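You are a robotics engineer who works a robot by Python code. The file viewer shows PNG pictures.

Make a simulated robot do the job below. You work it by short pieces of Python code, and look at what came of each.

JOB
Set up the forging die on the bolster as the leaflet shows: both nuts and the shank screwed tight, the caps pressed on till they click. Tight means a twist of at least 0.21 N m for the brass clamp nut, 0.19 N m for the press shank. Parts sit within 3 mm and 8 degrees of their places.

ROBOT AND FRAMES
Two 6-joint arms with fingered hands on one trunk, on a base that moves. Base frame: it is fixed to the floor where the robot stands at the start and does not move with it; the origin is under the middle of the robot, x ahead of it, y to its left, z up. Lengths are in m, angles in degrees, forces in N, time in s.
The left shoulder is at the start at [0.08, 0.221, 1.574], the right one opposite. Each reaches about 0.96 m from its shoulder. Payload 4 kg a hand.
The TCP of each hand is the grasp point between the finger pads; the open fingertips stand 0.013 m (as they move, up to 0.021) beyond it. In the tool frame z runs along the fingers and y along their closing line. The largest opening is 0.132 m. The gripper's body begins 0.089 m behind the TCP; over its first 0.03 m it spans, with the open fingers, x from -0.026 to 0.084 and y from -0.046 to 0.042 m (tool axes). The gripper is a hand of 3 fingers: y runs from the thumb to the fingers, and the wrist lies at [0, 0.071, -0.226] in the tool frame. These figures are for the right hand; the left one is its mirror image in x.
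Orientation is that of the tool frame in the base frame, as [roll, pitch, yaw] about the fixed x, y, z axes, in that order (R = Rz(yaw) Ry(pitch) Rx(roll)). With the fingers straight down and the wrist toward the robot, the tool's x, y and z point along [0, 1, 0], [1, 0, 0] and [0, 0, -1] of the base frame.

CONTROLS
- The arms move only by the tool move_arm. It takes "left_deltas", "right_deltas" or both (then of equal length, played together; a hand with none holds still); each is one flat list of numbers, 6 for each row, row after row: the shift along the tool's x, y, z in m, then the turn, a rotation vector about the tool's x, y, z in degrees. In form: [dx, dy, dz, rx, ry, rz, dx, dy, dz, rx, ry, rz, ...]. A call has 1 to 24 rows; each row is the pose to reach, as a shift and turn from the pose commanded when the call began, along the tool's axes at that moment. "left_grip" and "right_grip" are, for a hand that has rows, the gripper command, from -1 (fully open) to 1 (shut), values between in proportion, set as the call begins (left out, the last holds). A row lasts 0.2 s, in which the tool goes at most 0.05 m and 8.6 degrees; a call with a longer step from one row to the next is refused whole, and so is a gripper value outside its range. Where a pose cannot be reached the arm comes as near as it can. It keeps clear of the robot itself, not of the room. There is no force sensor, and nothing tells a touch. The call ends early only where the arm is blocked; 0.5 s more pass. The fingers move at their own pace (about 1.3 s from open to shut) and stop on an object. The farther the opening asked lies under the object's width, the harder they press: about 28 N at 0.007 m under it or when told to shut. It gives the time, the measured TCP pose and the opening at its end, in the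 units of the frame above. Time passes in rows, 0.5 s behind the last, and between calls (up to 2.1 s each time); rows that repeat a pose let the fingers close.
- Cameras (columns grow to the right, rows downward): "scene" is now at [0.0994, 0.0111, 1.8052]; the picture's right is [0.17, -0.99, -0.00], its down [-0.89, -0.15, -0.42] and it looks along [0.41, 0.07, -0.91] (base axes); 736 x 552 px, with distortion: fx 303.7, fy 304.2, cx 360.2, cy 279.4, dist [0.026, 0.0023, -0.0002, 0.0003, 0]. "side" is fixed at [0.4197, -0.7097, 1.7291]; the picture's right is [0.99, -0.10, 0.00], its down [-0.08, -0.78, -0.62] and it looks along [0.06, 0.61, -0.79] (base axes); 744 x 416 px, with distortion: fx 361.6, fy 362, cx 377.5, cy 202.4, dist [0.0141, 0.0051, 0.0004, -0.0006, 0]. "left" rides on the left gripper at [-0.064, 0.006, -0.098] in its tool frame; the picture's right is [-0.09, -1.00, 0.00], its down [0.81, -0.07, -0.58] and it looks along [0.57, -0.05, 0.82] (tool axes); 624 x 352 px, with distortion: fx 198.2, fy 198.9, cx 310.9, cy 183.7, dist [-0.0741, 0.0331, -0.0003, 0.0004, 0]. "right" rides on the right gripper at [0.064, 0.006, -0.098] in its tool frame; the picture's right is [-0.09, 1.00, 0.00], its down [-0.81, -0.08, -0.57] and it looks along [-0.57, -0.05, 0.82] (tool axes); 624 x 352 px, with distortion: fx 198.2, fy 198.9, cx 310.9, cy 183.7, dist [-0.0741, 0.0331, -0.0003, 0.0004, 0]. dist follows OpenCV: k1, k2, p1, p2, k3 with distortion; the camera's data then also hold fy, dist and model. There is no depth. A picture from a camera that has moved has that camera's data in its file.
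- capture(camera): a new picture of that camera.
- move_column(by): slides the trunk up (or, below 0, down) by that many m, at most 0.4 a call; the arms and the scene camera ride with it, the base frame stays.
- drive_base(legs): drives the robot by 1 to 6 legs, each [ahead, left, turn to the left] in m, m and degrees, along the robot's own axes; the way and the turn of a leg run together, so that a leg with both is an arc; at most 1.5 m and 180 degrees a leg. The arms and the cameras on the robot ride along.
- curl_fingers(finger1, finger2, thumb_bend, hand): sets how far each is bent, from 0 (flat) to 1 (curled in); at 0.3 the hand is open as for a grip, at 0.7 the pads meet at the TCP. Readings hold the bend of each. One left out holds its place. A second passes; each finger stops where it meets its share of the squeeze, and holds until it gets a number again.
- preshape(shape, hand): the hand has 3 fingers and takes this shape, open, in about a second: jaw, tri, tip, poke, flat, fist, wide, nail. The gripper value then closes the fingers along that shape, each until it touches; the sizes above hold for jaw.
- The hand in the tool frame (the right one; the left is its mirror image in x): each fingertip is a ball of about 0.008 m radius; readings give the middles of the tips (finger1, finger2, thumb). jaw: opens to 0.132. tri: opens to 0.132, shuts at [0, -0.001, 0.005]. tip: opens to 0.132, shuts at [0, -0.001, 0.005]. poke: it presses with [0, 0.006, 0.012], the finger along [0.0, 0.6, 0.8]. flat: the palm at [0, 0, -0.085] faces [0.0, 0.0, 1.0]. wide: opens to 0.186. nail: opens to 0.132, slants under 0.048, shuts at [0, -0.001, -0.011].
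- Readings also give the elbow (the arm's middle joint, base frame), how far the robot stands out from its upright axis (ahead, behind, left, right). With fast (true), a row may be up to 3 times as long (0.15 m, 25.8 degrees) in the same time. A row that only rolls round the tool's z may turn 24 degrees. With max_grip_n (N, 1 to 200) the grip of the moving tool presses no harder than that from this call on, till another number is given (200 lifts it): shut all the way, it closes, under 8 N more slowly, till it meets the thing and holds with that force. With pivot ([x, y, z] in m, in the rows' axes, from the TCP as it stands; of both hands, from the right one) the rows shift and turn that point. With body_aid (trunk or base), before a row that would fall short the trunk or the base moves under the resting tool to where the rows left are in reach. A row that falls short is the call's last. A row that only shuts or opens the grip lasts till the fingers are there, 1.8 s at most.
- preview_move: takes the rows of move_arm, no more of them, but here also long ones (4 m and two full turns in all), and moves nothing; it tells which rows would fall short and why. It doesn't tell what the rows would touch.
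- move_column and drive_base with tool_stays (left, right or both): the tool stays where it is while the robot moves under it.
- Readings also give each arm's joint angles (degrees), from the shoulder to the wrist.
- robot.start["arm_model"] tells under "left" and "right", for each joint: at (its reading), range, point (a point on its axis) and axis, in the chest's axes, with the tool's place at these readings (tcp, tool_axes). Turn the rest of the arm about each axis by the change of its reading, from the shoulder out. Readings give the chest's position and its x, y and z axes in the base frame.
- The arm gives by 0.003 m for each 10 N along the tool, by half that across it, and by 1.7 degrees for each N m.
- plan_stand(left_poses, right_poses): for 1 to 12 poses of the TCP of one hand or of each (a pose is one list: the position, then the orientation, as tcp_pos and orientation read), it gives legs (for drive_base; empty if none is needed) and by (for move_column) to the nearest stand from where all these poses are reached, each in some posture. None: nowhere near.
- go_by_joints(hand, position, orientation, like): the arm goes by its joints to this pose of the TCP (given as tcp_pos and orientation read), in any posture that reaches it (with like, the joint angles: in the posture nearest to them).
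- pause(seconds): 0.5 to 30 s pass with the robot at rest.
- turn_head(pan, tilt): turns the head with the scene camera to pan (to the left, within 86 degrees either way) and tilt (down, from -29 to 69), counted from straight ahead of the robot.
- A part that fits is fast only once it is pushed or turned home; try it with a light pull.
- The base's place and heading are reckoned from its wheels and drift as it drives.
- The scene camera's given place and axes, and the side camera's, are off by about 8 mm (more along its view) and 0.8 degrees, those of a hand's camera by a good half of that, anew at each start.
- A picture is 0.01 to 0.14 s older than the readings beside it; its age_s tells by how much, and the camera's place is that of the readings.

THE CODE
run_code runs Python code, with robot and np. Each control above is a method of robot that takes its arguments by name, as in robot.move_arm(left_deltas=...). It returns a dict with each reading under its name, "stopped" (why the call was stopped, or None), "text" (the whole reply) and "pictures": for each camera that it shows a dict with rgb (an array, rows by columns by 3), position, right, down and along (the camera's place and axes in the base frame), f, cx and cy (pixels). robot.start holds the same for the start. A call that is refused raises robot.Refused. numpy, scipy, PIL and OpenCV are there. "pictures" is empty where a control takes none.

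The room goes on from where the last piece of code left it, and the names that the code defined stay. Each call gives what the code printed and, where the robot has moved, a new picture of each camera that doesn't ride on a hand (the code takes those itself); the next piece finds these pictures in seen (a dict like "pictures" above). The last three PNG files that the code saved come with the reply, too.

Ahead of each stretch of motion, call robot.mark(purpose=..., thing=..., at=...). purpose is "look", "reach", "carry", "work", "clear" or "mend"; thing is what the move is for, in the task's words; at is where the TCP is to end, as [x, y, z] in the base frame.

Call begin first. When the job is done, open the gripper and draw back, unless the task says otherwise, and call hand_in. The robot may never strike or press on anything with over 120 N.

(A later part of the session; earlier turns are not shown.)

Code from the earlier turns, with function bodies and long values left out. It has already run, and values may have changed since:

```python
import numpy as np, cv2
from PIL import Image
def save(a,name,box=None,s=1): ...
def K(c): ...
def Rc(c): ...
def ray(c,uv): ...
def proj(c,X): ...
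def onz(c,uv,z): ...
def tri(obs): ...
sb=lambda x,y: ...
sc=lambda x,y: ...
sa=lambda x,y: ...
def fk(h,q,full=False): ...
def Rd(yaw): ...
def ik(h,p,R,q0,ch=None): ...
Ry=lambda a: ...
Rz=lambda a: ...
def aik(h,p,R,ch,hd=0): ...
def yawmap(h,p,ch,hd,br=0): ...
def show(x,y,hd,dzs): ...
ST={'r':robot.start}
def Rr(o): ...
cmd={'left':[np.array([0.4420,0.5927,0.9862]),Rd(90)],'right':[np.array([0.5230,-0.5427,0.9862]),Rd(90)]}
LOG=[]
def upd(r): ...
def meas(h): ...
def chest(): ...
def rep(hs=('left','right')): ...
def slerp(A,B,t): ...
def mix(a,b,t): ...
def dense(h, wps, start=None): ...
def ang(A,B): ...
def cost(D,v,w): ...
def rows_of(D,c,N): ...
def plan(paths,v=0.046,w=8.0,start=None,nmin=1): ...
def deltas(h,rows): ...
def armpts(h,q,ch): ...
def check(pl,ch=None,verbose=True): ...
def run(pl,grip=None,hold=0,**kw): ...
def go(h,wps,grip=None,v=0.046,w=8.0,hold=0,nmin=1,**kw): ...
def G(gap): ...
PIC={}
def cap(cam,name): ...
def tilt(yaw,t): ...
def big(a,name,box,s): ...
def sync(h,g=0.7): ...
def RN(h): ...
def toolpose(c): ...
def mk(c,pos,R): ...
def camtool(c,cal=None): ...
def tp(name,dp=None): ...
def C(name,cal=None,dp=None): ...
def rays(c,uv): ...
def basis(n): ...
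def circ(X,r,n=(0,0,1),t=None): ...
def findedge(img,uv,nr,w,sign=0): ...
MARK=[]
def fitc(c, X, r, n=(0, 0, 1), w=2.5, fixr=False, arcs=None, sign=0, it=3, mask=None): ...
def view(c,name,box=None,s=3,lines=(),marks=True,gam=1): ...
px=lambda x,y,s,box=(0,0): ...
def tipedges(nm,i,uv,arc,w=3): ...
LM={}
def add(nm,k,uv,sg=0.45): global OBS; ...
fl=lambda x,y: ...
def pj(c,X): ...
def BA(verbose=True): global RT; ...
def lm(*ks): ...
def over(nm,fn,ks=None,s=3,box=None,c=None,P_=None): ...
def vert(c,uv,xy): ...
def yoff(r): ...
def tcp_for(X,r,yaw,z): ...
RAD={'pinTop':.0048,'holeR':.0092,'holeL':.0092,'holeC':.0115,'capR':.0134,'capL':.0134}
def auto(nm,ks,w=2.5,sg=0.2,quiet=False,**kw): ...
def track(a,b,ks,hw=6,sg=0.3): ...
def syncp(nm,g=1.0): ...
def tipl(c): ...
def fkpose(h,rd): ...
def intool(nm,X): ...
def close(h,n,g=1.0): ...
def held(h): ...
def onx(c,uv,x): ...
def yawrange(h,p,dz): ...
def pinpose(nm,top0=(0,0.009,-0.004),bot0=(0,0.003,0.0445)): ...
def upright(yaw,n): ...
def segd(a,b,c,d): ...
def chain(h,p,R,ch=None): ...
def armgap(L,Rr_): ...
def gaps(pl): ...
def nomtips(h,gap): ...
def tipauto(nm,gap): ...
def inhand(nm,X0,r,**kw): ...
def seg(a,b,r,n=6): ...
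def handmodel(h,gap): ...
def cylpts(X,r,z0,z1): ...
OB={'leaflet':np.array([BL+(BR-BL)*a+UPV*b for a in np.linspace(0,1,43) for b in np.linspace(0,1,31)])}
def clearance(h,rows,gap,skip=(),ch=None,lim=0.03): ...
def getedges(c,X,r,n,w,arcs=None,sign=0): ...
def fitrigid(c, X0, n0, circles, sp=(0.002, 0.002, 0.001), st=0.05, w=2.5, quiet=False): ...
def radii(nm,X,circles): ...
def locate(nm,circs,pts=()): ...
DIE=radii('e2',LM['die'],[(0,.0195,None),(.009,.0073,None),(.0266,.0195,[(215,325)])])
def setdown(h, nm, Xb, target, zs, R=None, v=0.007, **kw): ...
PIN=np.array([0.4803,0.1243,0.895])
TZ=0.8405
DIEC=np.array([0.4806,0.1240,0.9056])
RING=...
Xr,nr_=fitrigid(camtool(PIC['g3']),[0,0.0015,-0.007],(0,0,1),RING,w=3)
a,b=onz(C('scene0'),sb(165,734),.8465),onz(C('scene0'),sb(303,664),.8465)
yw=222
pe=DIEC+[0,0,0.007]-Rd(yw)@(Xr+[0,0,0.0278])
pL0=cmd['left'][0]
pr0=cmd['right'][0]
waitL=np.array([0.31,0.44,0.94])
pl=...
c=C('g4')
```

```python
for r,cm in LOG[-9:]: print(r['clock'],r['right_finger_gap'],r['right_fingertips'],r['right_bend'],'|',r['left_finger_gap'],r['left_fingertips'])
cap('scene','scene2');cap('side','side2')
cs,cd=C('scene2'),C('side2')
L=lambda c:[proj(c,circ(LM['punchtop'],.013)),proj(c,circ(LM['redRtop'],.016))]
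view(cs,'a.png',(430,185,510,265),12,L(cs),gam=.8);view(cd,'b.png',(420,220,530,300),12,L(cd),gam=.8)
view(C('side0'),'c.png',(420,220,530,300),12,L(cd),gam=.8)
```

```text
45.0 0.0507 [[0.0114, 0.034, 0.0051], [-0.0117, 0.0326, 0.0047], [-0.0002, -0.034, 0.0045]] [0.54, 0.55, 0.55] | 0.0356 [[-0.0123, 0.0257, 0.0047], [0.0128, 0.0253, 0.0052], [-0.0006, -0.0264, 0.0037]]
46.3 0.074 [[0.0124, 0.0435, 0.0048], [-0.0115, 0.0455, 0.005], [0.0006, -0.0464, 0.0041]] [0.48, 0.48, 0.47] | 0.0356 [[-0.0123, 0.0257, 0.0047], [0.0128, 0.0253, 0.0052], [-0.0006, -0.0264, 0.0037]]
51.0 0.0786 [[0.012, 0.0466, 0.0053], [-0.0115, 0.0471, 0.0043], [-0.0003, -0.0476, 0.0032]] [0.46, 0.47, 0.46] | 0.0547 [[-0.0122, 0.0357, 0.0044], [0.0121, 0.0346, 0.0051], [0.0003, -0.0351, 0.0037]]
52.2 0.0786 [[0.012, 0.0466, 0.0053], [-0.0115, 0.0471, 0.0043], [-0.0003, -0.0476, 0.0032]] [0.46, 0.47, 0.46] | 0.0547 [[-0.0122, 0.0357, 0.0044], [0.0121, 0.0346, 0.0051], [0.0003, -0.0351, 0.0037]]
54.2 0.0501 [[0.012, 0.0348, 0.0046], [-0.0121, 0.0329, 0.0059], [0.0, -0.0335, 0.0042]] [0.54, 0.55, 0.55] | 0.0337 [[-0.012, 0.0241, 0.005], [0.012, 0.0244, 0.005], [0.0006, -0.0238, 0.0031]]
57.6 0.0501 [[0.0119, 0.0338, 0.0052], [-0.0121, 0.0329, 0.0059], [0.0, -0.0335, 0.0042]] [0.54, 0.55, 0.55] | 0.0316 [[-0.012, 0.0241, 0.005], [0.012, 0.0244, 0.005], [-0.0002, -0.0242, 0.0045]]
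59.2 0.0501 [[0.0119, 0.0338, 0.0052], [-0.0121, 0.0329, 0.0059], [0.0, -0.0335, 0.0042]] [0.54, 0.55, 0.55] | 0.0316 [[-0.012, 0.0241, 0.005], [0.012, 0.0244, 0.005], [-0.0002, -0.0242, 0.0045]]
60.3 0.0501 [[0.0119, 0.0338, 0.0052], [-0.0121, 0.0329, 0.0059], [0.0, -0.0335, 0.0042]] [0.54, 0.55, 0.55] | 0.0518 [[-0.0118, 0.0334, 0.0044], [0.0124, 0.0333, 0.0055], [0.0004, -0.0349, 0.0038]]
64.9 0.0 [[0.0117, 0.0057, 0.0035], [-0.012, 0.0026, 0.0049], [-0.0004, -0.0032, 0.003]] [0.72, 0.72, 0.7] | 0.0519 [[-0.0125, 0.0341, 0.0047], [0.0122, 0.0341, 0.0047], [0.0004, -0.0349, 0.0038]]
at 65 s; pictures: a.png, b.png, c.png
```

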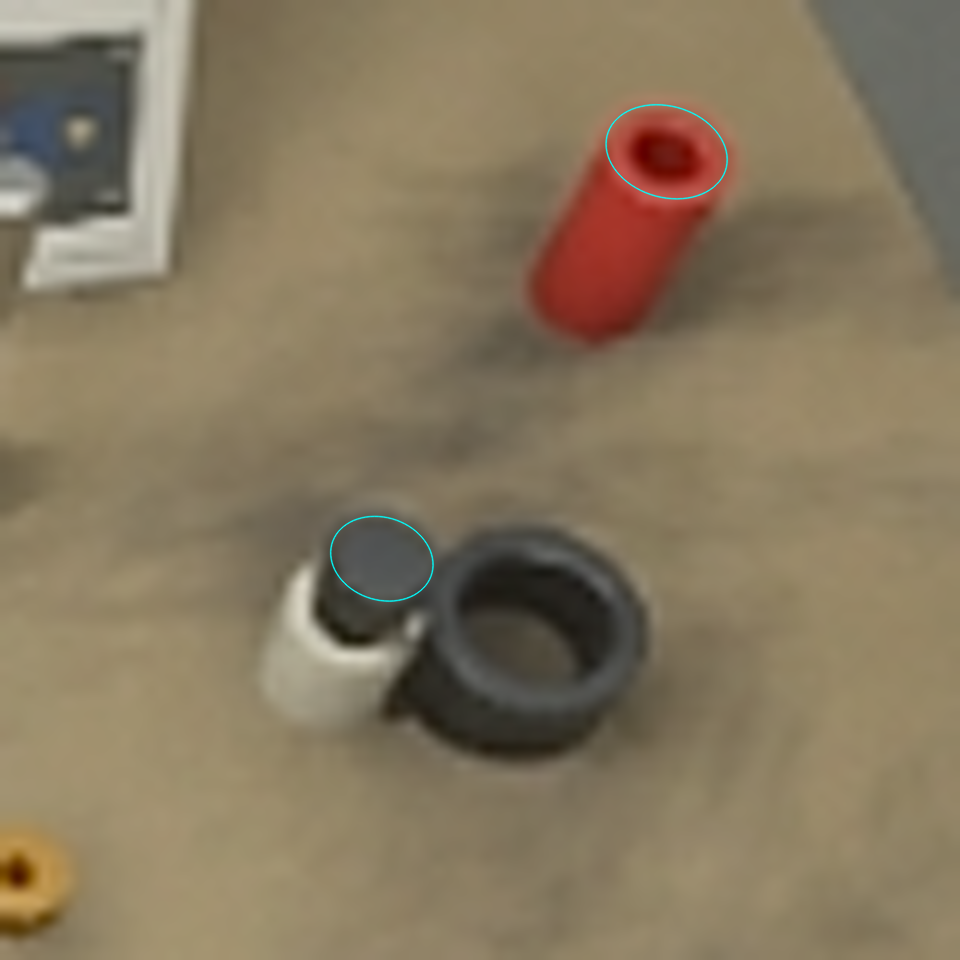

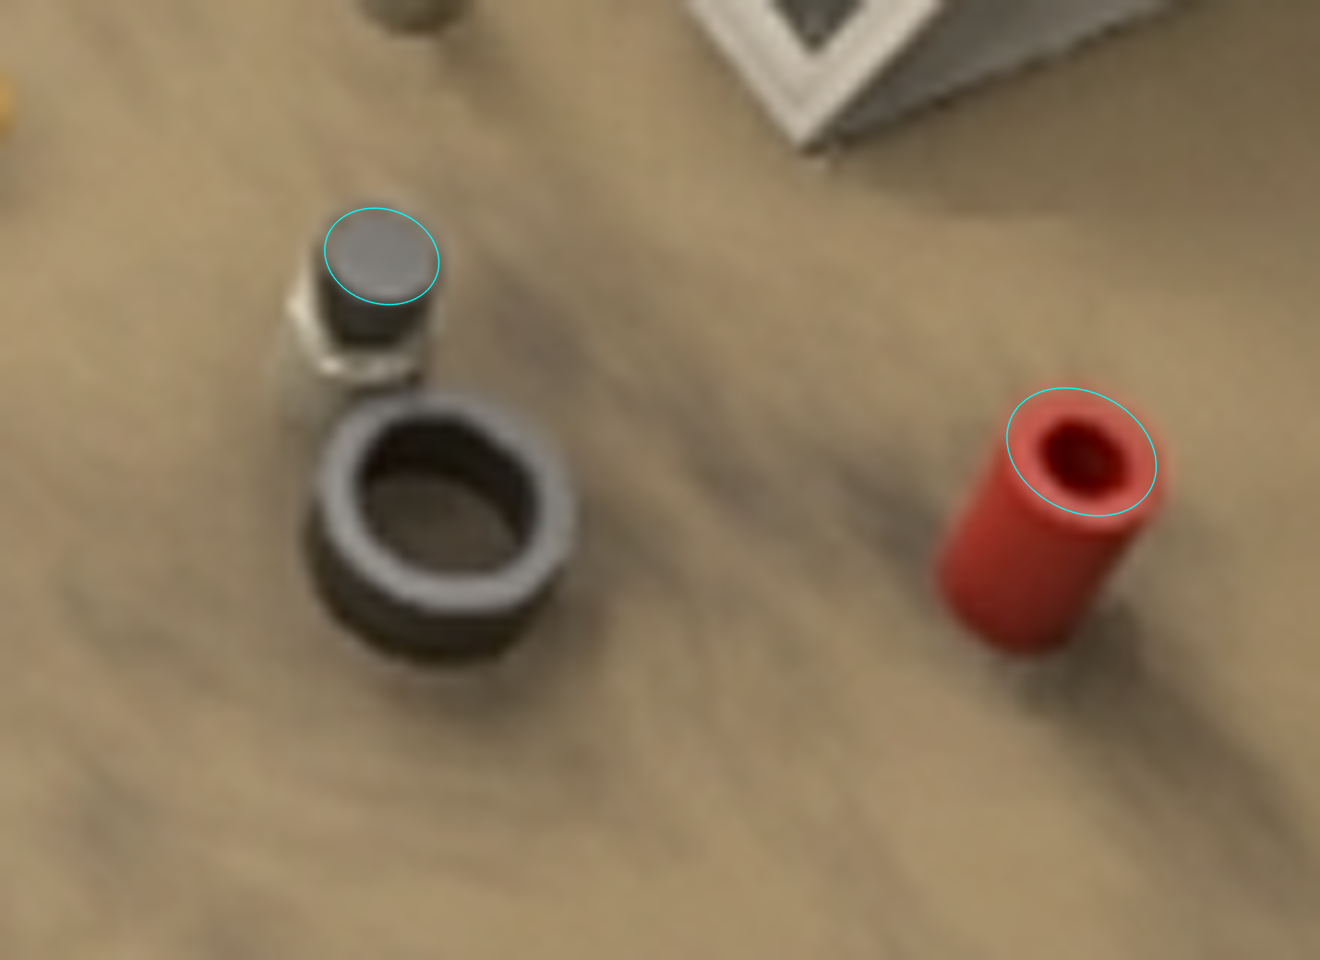

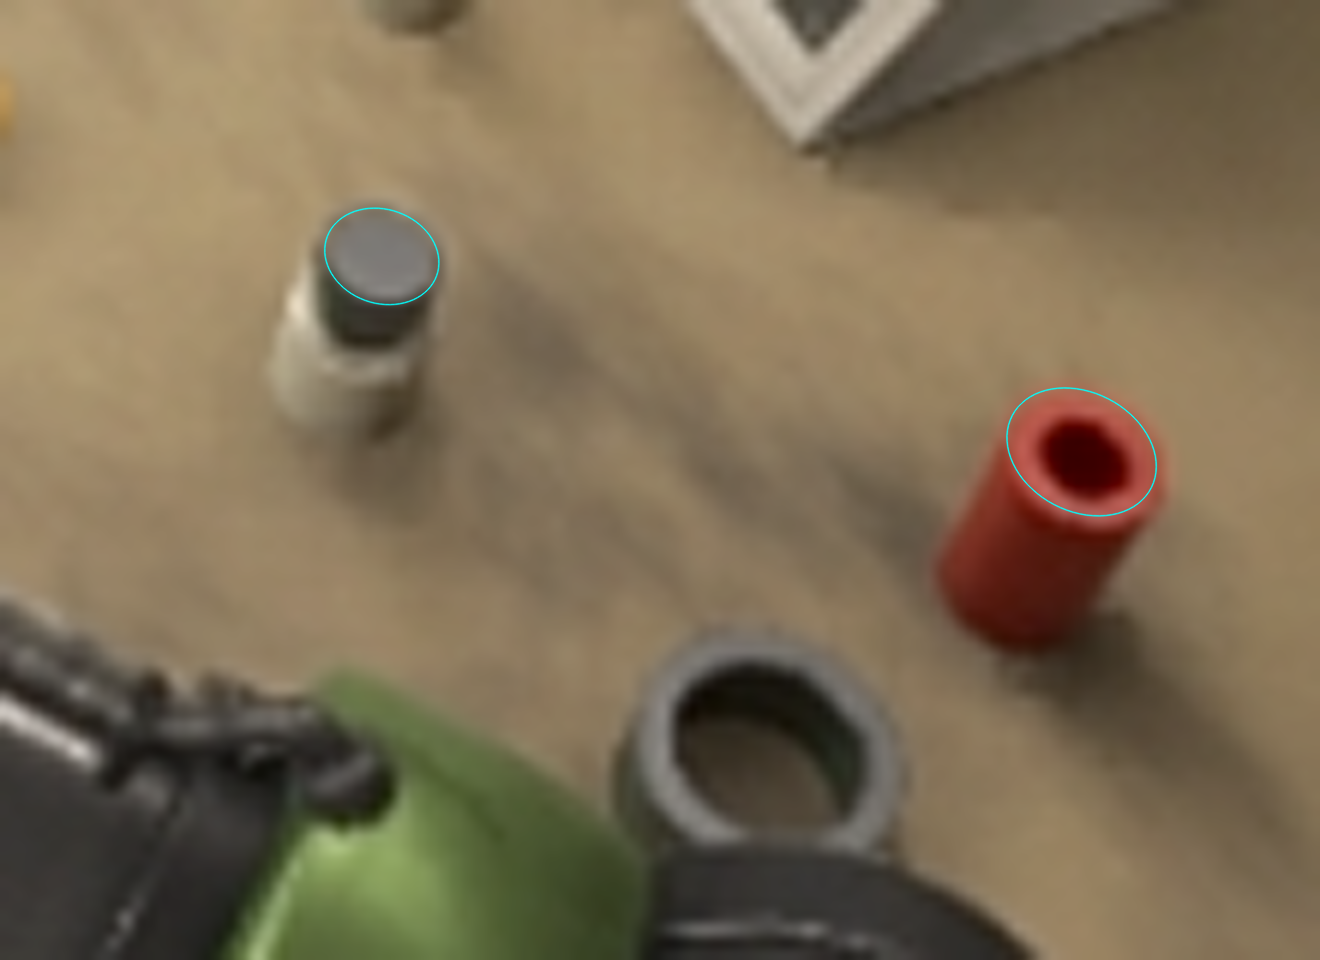

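```python
f1=fitc(cs,onz(cs,px(540,618,12,(430,185)),.8683),.029,arcs=[(200,20)],fixr=True,w=1.5);f2=fitc(cd,onz(cd,px(448,503,12,(420,220)),.8683),.029,arcs=[(240,30)],fixr=True,w=1.5);MARK.clear()
print(f1['X'],f2['X'],tri([(cs,px(540,618,12,(430,185))),(cd,px(448,503,12,(420,220)))]))
RG2=tri([(cs,px(540,618,12,(430,185))),(cd,px(448,503,12,(420,220)))])[0];RG2[2]=.8683
OB['ringtop']=cylpts(RG2,.03,TZ,.8683)
locate('g4',['holeR','capR'],[('studNtop',(1054,265),.7),('cFR',(516,511),.6),('capL',(1054,746),.5),('leafBL',(910,784),.6),('shanktop',(1586,704),.6),('redLtop',(1800,878),.7),('washerN',(1755,193),.7),('nutL',(941,937),.7)]);syncp('g4')
for y in(240,248,252):
    p=tcp_for(RG2,.029,y,.861);print(y,aik('right',p,Rd(y),chest())[0][1],clearance('right',[(p+[0,0,z],Rd(y)) for z in(0,.02,.04)],.075))
pr=tcp_for(RG2,.029,250,.90);p0=cmd['right'][0]
pl=plan({'right':[(p0+[0,0,0.035],None,0.015,0.7),(pr+[-0.04,0.0,0.06],245,0.04),(pr,250,0,0.6)]});check(pl);print(clearance('right',pl['right'],.075))
```

```text
[ 0.6825 -0.2553  0.8683] [ 0.6761 -0.2622  0.8683] (array([ 0.6836, -0.257 ,  0.8666]), [0.0001, 0.0001])
g4 holeR d mm [1.6 0.4] r 9.19 med 0.06 n 72
g4 capR d mm [ 2.2 -0. ] r 13.64 med 0.09 n 72
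tp-cmd mm [-0.2 -0.5 -0.9] [-0.24 -0.27  0.08]
240 29.125519137490954 {'punchtop': 0.004, 'ringtop': 0.008}
248 18.5585460465133 {'punchtop': 0.01, 'ringtop': 0.008}
252 13.024998312065179 {'punchtop': 0.013, 'ringtop': 0.007}
right 14 rows; margins [10, 9, 13, 16, 20, 24, 28, 32, 29, 23, 17, 15, 14, 14] max jump 7 end q [   1.   26.    0.   71.  -14.  -59. -158.] elbow z min 1.094
{'punchtop': 0.012, 'ringtop': 0.022, 'studNtop': 0.029}
at 65 s; pictures: none, as the robot has not moved
```

```python
robot.mark(purpose='mend',thing='shrink ring',at=pr.tolist())
run(pl,{'right':G(0.076)},max_grip_n=20);rep('right')
cap('right','g5');c=C('g5')
X,n=fitrigid(c,RG2,(0,0,-1),RING,sp=(.004,.004,.0005),st=.01,w=5)
view(c,'a.png',(200,70,440,270),6,[proj(c,circ(LM['punchtop'],.013))],gam=.6)
```

```text
right t 68.9 pos [ 0.6848 -0.2581  0.8989] err mm [ 0.2 -0.8 -1.1] rot [-0.06  0.13 -0.3 ] gap 0.0755 q [1.4, 25.2, 0.0, 71.9, -13.9, -59.4, -158.1] chest z 1.4447 stopped None
rigid X [ 0.6823 -0.2548  0.868 ] lean [0.5 0.2] med 0.49
at 69 s; pictures: scene, side, a.png
```

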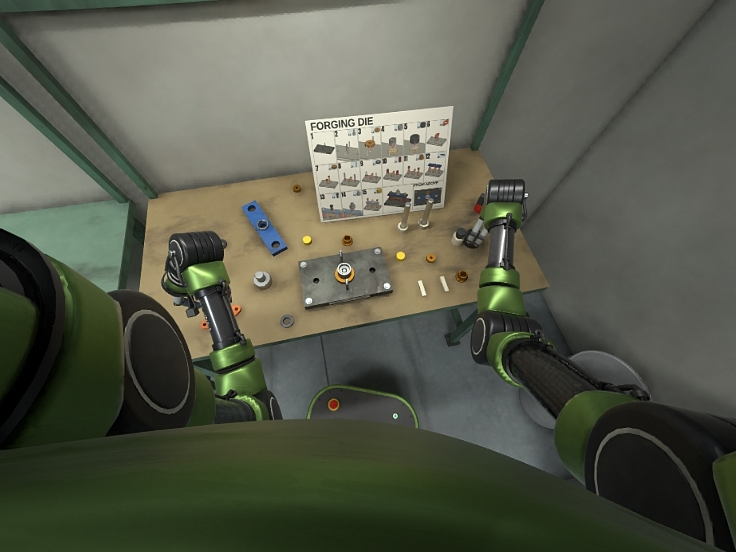

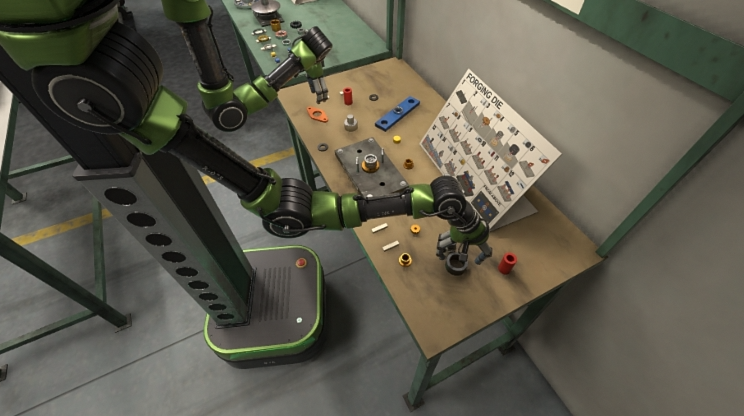

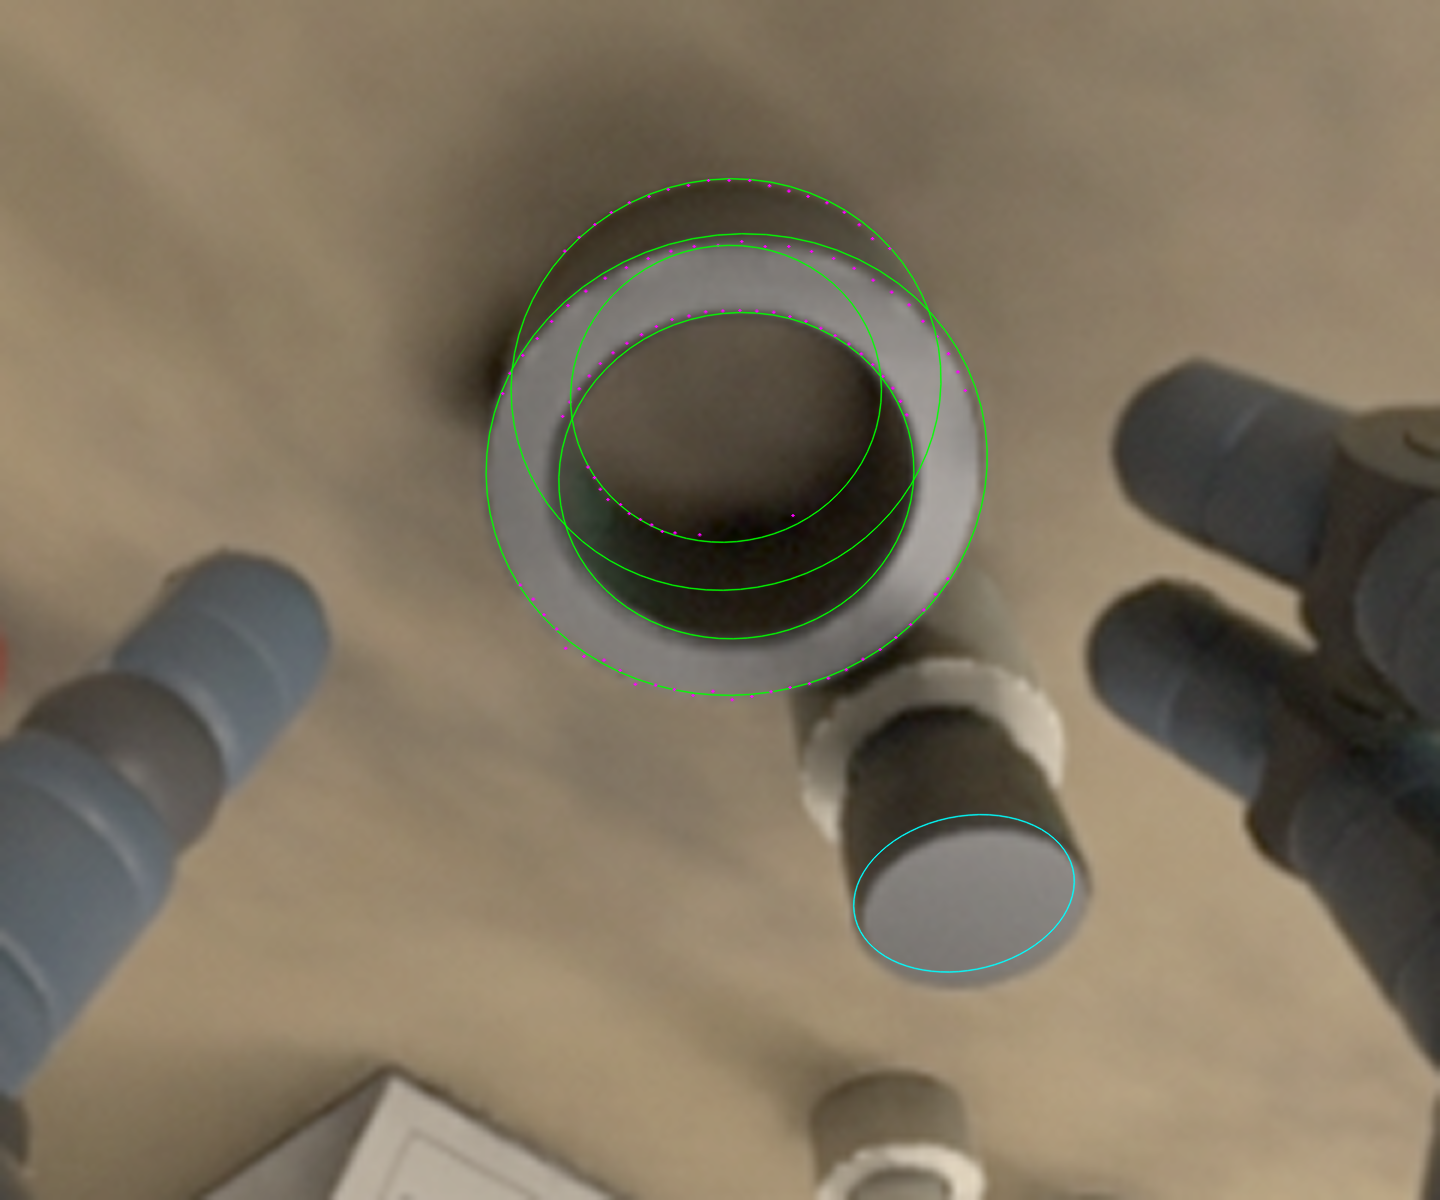

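```python
RG2=X.copy();syncp('g5',.7)
pr=tcp_for(RG2,.029,250,0.8575);print(clearance('right',[(pr,Rd(250))],.075))
robot.mark(purpose='mend',thing='shrink ring',at=pr.tolist())
go('right',[(pr+[0,0,0.025],250,0.005),(pr,250)],v=0.014)
cap('right','g6');X6,n6=fitrigid(camtool(PIC['g6']),intool('g6',RG2),(0,0,1),RING,w=3);MARK.clear()
close('right',14)
cap('right','g7');X7,n7=fitrigid(camtool(PIC['g7']),X6,(0,0,1),RING,w=3);a=view(PIC['g7'],None,(220,100,420,260),4,gam=.6)
go('right',[(pr+[0,-0.002,0.015],250)],v=0.006);print(ST['r']['right_fingertips'])
cap('right','g8');X8,n8=fitrigid(camtool(PIC['g8']),X7,n7,RING,w=3);b=view(PIC['g8'],None,(220,100,420,260),4,gam=.6)
Image.fromarray(np.hstack([a,b])).save('a.png')
```

```text
{'punchtop': 0.011, 'ringtop': 0.008}
right t 70.3 pos [ 0.6829 -0.2547  0.8573] err mm [-0.4  0.4 -0.2] rot [0.1  0.28 0.2 ] gap 0.0755 q [1.1, 25.0, 0.0, 65.1, -14.9, -52.8, -156.3] chest z 1.4447 stopped None
rigid X [ 0.0002  0.     -0.0115] lean [-0.3 -0.8] med 0.23
right t 72.3 pos [ 0.6834 -0.2549  0.8573] err mm [ 0.1  0.2 -0.2] rot [0.1  0.28 0.2 ] gap 0.0497 q [1.1, 25.1, 0.0, 65.1, -14.9, -52.8, -156.3] chest z 1.4447 stopped None
tips [[0.0115, 0.0329, 0.0051], [-0.0128, 0.0318, 0.0052], [0.0008, -0.0341, 0.0041]] [0.55, 0.56, 0.55]
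rigid X [ 0.0001  0.001  -0.0114] lean [-0.1 -1.1] med 0.23
right t 73.4 pos [ 0.6829 -0.2565  0.8723] err mm [-0.4  0.6 -0.2] rot [0.07 0.19 0.2 ] gap 0.0497 q [1.3, 24.7, 0.0, 68.2, -14.2, -55.3, -157.4] chest z 1.4447 stopped None
[[0.0115, 0.0329, 0.0051], [-0.0128, 0.0318, 0.0052], [0.0008, -0.0341, 0.0041]]
rigid X [ 0.0001  0.0011 -0.0114] lean [ 0.3 -1.3] med 0.16
at 73 s; pictures: scene, side, a.png
```

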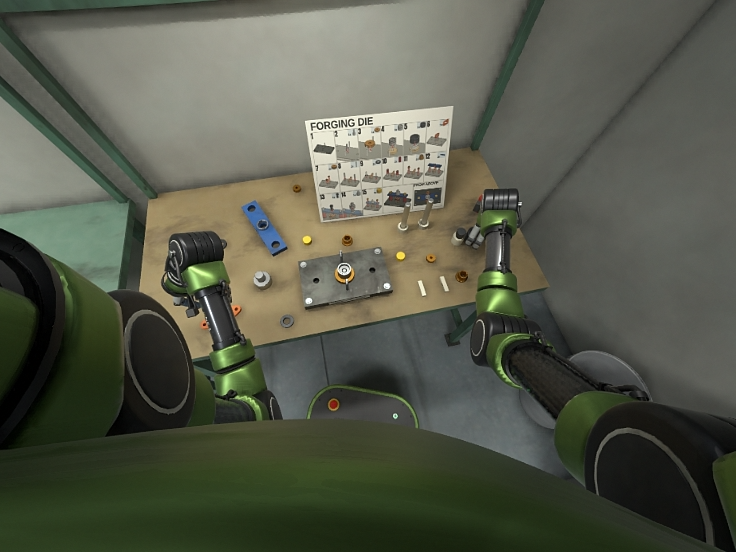

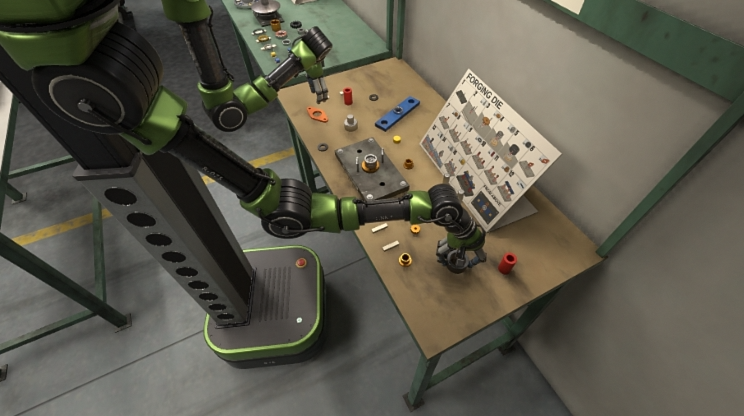

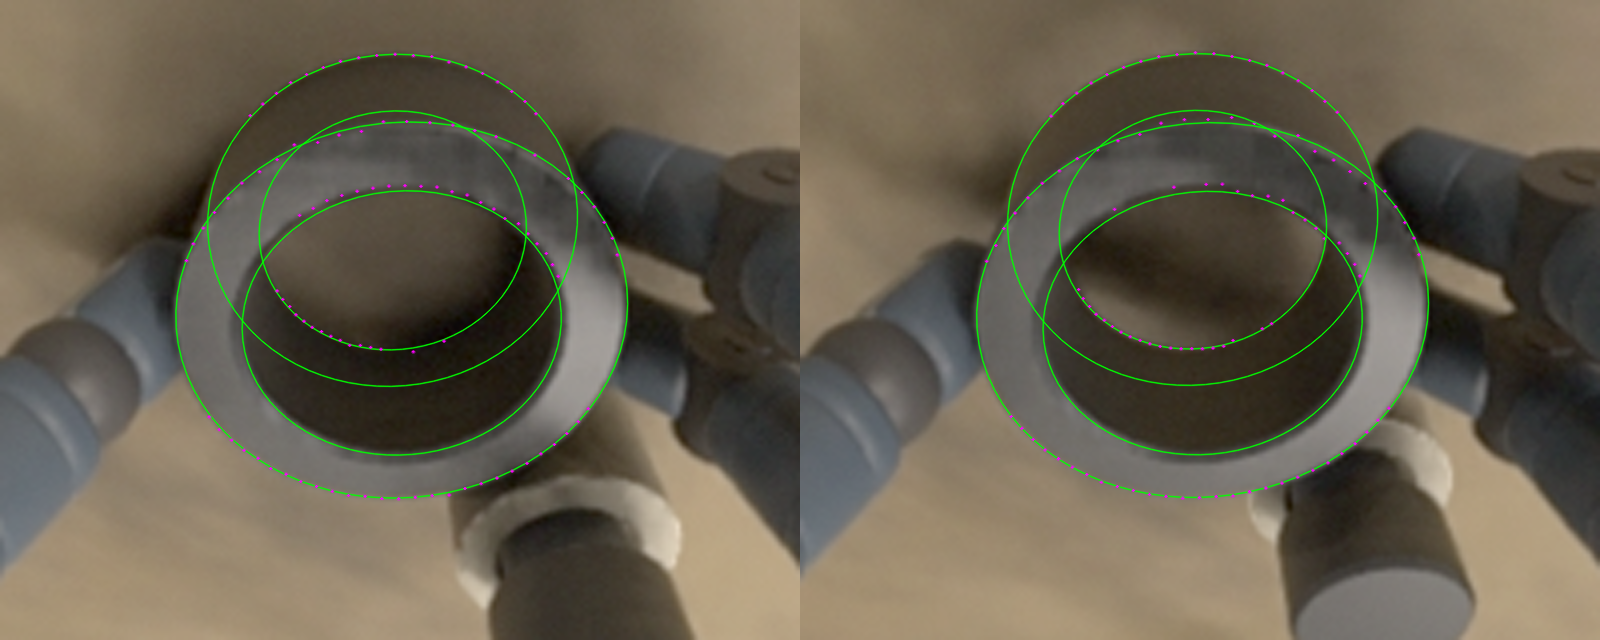

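```python
yw=222;Xb=X8+[0,0,0.0278];pe=DIEC+[0,0,0.007]-Rd(yw)@Xb;p0=cmd['right'][0]
pl=plan({'right':[(p0+[-0.004,-0.008,0.03],None,0.015,0.5),((0.615,-0.25,0.905),244,0.04),((0.545,-0.09,0.91),234)]},v=0.032);check(pl);print(clearance('right',pl['right'],.055,['ringtop']))
robot.mark(purpose='carry',thing='shrink ring',at=pe.tolist())
run(pl);rep('right')
cap('right','g9');X9,n9=fitrigid(camtool(PIC['g9']),X8,n8,RING,w=3);MARK.clear()
if ST['r']['right_finger_gap']>0.047 and np.linalg.norm(X9-X8)<0.0015:
    pl=plan({'right':[((0.50,0.03,0.958),227,0.03),(pe*[1,1,0]+[0,0,0.958],yw,0.015,0.8),(pe,yw,0,0.4)]},v=0.032);check(pl);print(clearance('right',pl['right'],.055,['ringtop']))
    run(pl);rep('right')
    cap('right','g10');c=C('g10');X10,n10=fitrigid(camtool(PIC['g10']),X9,n9,RING,w=3)
    view(c,'a.png',None,3,[proj(c,circ(LM[k],RAD[k])) for k in('holeL','holeR','studNtop','studFtop')]+[proj(c,circ(DIEC,.0194))],gam=.6)
```

```text
right 10 rows; margins [15, 13, 16, 20, 26, 31, 36, 37, 34, 32] max jump 8 end q [ -23.   10.    0.   95.  -34.  -83. -123.] elbow z min 1.083
{'punchtop': 0.01}
right t 75.9 pos [ 0.5447 -0.0906  0.9093] err mm [-0.3 -0.6 -0.7] rot [-0.34 -0.13  0.1 ] gap 0.0497 q [-23.0, 9.7, 0.0, 95.8, -33.8, -83.3, -123.9] chest z 1.4437 stopped None
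rigid X [ 0.0004  0.0008 -0.0111] lean [-0.3 -0.5] med 0.13
right 11 rows; margins [30, 25, 21, 17, 14, 12, 10, 9, 10, 11, 12] max jump 4 end q [ -48.   24.    0.   78.  -41. -103.  -93.] elbow z min 1.082
{'die': 0.016, 'studNtop': 0.019}
right t 79.1 pos [0.4814 0.1227 0.9284] err mm [-0.  -0.5 -0.6] rot [-0.13  0.15  0.  ] gap 0.0497 q [-48.4, 23.9, 0.0, 78.8, -41.2, -103.8, -93.5] chest z 1.4439 stopped None
rigid X [ 0.0004  0.0007 -0.0109] lean [-0.3 -0.4] med 0.18
at 79 s; pictures: scene, side, a.png
```

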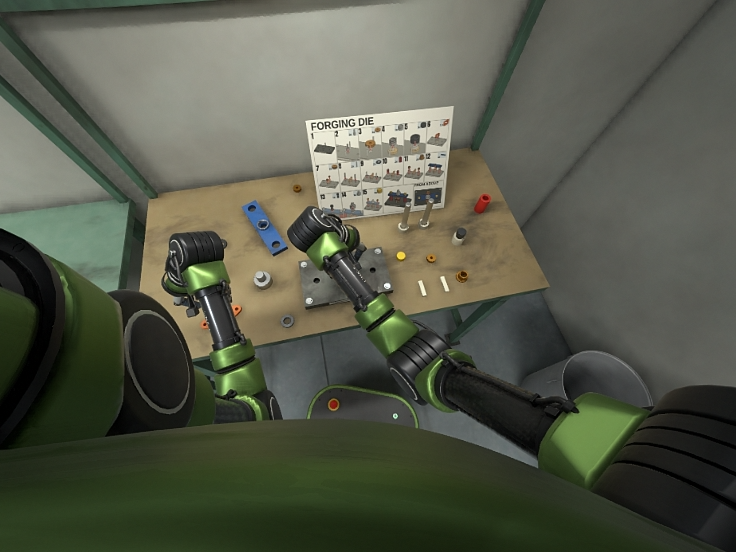

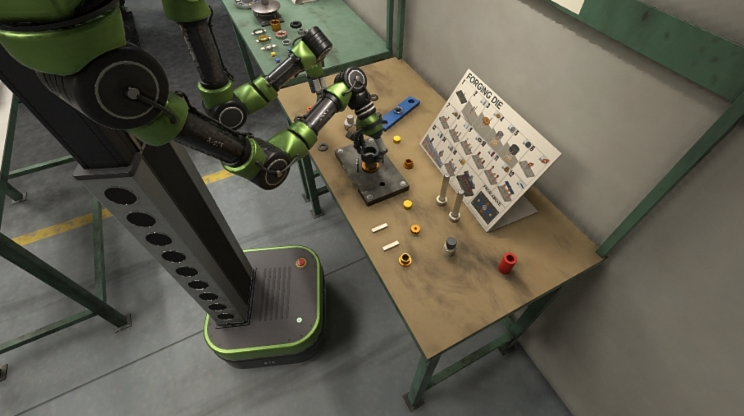

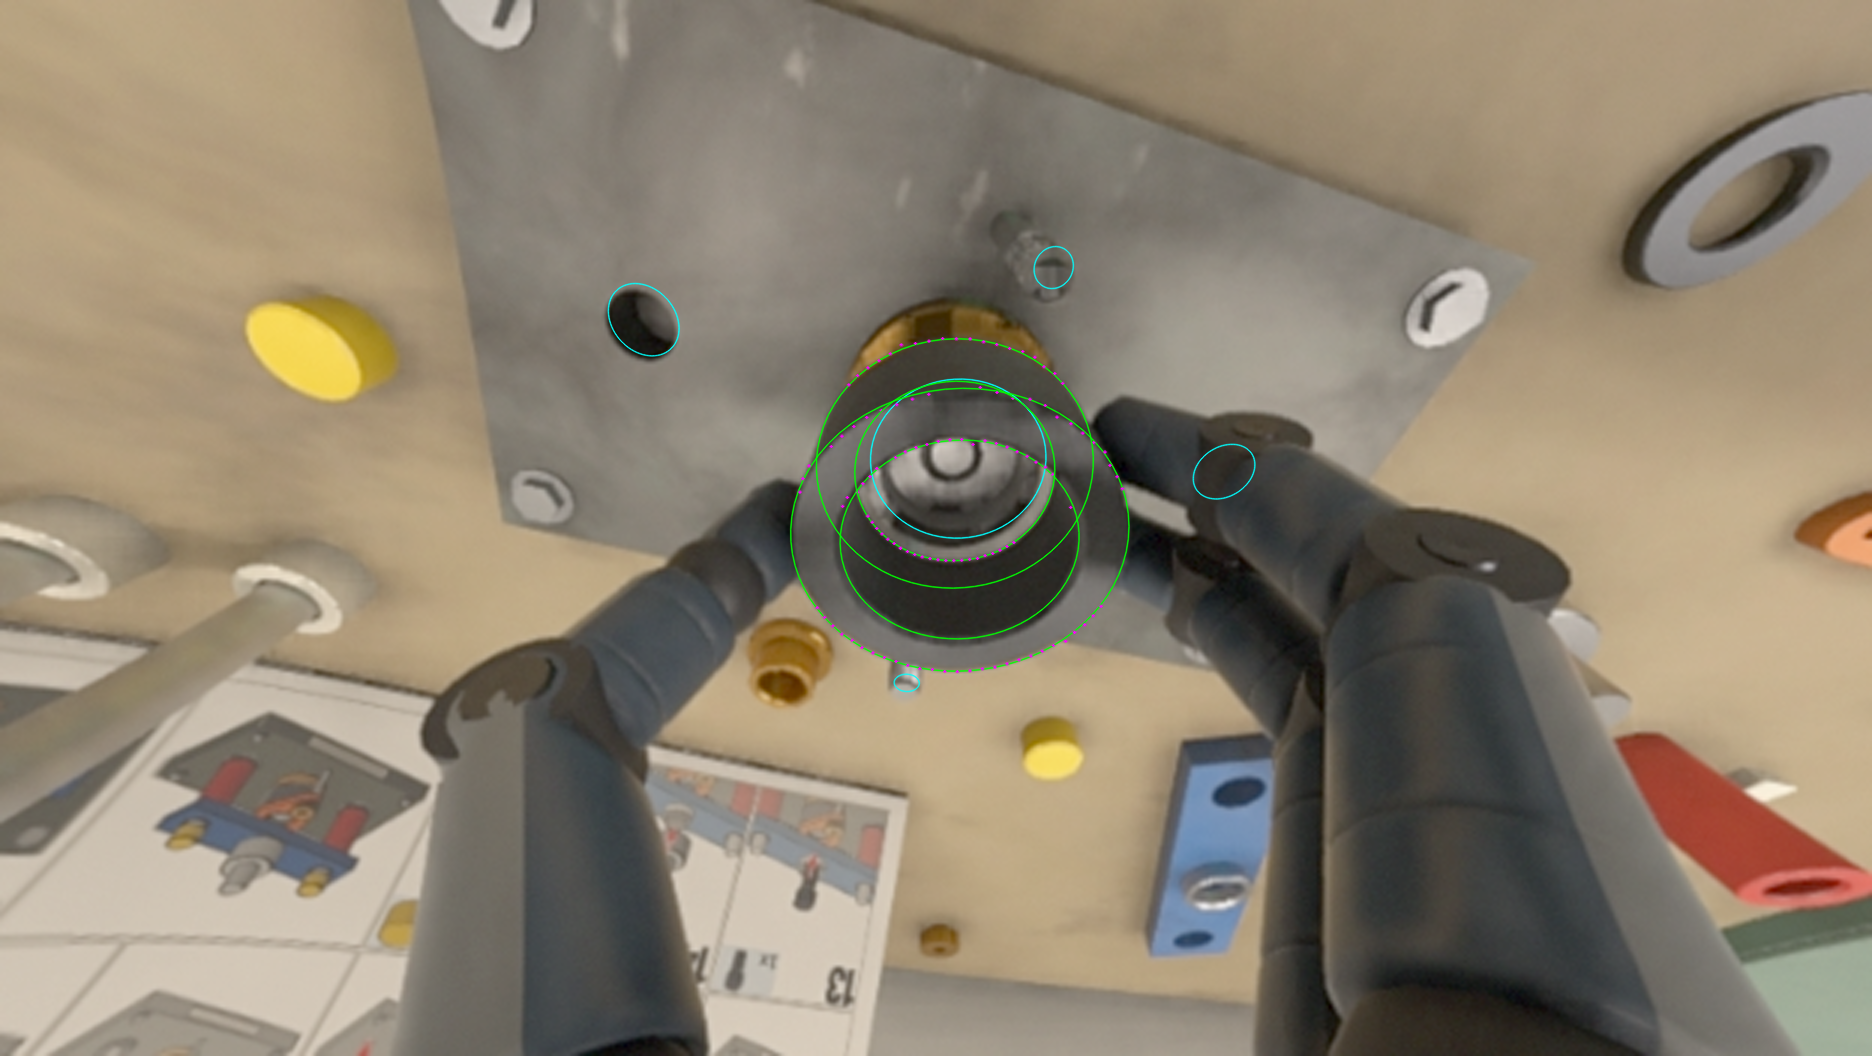

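```python
locate('g10',['holeR','capR'],[('studNtop',(1050,279),.7),('studFtop',(905,688),.6),('cFR',(503,522),.6),('capL',(1052,757),.5),('leafBL',(908,794),.6),('redLtop',(1802,886),.7),('washerN',(1760,198),.7),('nutL',(939,946),.7),('bushF',(783,686),.6),('blueN',(1238,792),.6),('blueF',(1193,939),.7),('blueC',(1221,892),.7)])
c=C('g10');p,R=tp('g10');Xb=X10+n10*0.0278
f=fitc(c,onz(c,px(951,455,3),.8965),.0048,w=2,arcs=[(320,220)]);print('pin',f['X'],f['r'])
g=fitc(c,onz(c,px(953,468,3),.9056),.0194,w=2,arcs=[(10,170)],fixr=True);print('die rim',g['X'],g['med'])
d=fitc(c,[.4804,.124,.8775],.0288,arcs=[(215,325)],fixr=True);print('disc',d['X'])
print('ring bottom',p+R@Xb,R@n10)
view(c,'a.png',(270,90,370,200),11,[proj(c,circ(DIEC,.0194))],gam=.6)
c4=C('g4');g4=fitc(c4,DIEC,.0194,arcs=[(150,300)],w=3,fixr=True);print(g4);view(c4,'b.png',(270,85,370,185),10,[proj(c4,circ(DIEC,.0194))],gam=.6)
```

```text
g10 holeR d mm [ 1.7 -0. ] r 9.17 med 0.05 n 72
g10 capR d mm [ 2.1 -0.6] r 13.63 med 0.11 n 72
tp-cmd mm [-1.1 -0.5 -0.7] [-0.03  0.03  0.02]
pin [0.4814 0.124  0.8965] 0.0049270701083230116
die rim [0.482  0.1243 0.9056] 0.18163809243366102
disc [0.481  0.1243 0.8775]
ring bottom [0.4798 0.1229 0.9115] [ 0.0077 -0.0019 -1.    ]
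{'X': array([0.4815, 0.1235, 0.9056]), 'r': 0.0194, 'uv': array([318.3486, 152.1929]), 'med': 0.22972518737759665, 'n': 29}
at 79 s; pictures: a.png, b.png
```

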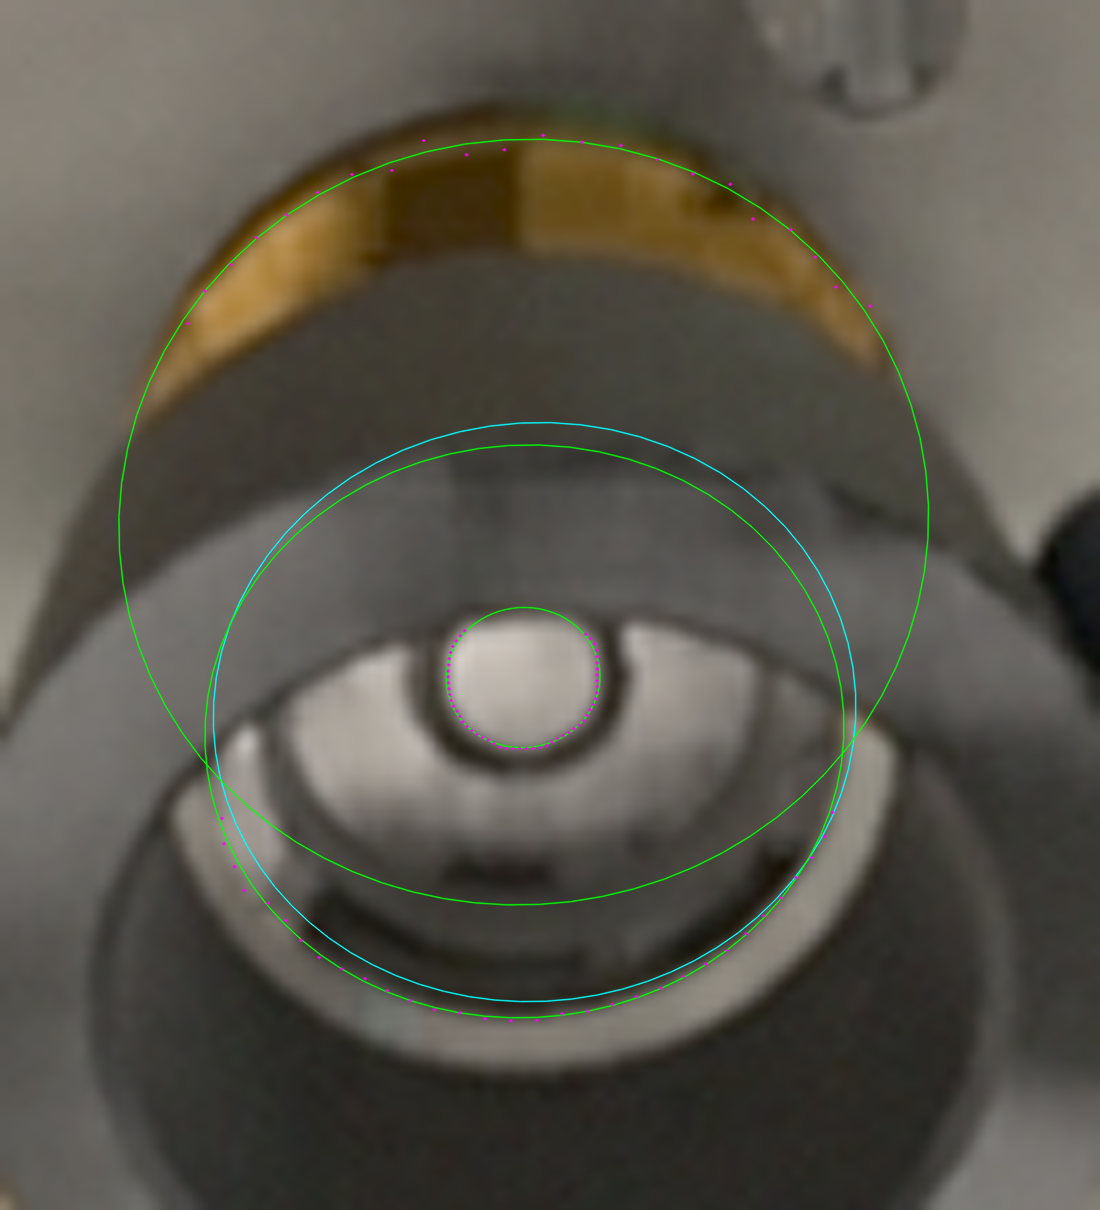

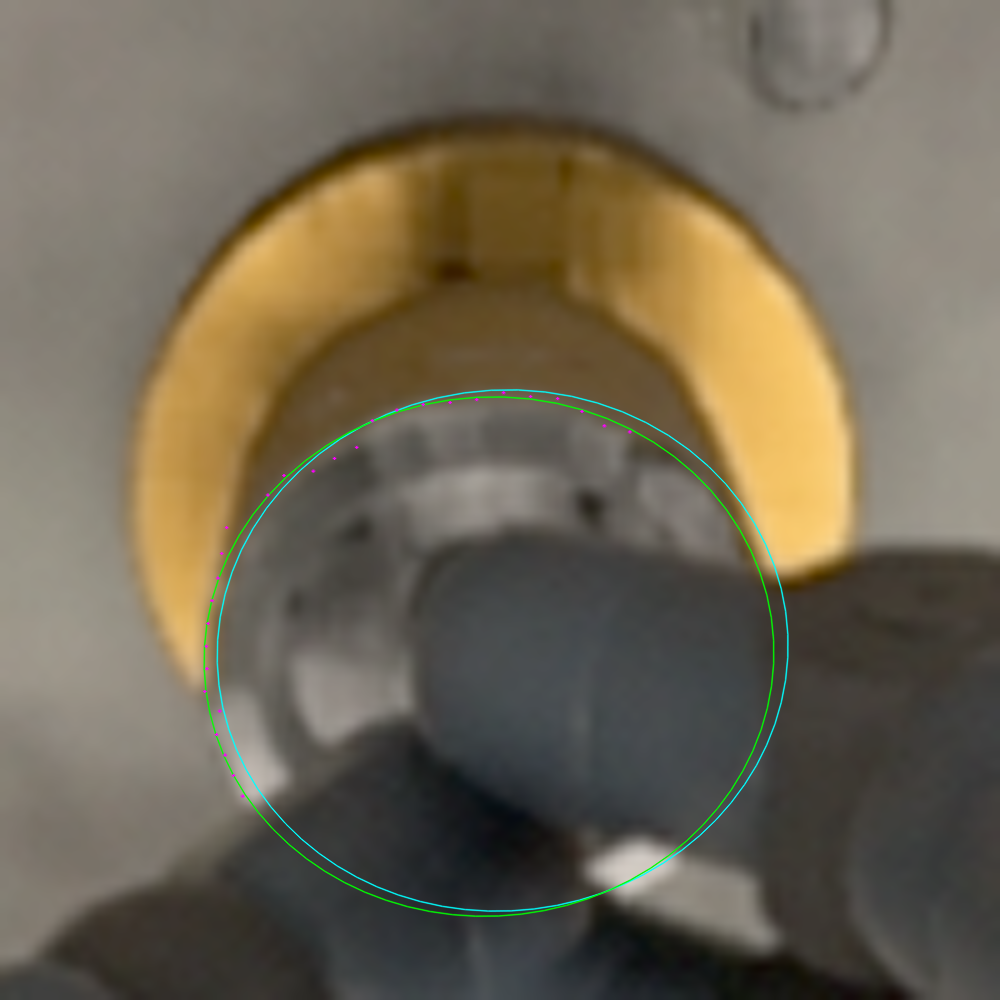

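```python
robot.mark(purpose='carry',thing='shrink ring',at=[0.482,0.1235,0.894])
setdown('right','g10',Xb,[0.4812,0.1240],[0.9085,0.900,0.8775],Rd(222))
cap('right','g11');X11,n11=fitrigid(camtool(PIC['g11']),X10,n10,RING,w=3);c=C('g11');p,R=tp('g11');print(p+R@X11,R@n11)
view(c,'a.png',(235,90,405,250),7,gam=.6)
```

```text
right t 80.8 pos [0.4819 0.1238 0.8942] err mm [ 0.1 -0.  -0.2] rot [-0.13  0.15  0.  ] gap 0.0497 q [-48.3, 23.8, 0.0, 73.4, -40.4, -99.6, -89.9] chest z 1.4439 stopped None
rigid X [-0.0001  0.0007 -0.0109] lean [ 0.7 -0.5] med 0.37
[0.481  0.124  0.9066] [-0.0056 -0.0158 -0.9999]
at 81 s; pictures: scene, side, a.png
```

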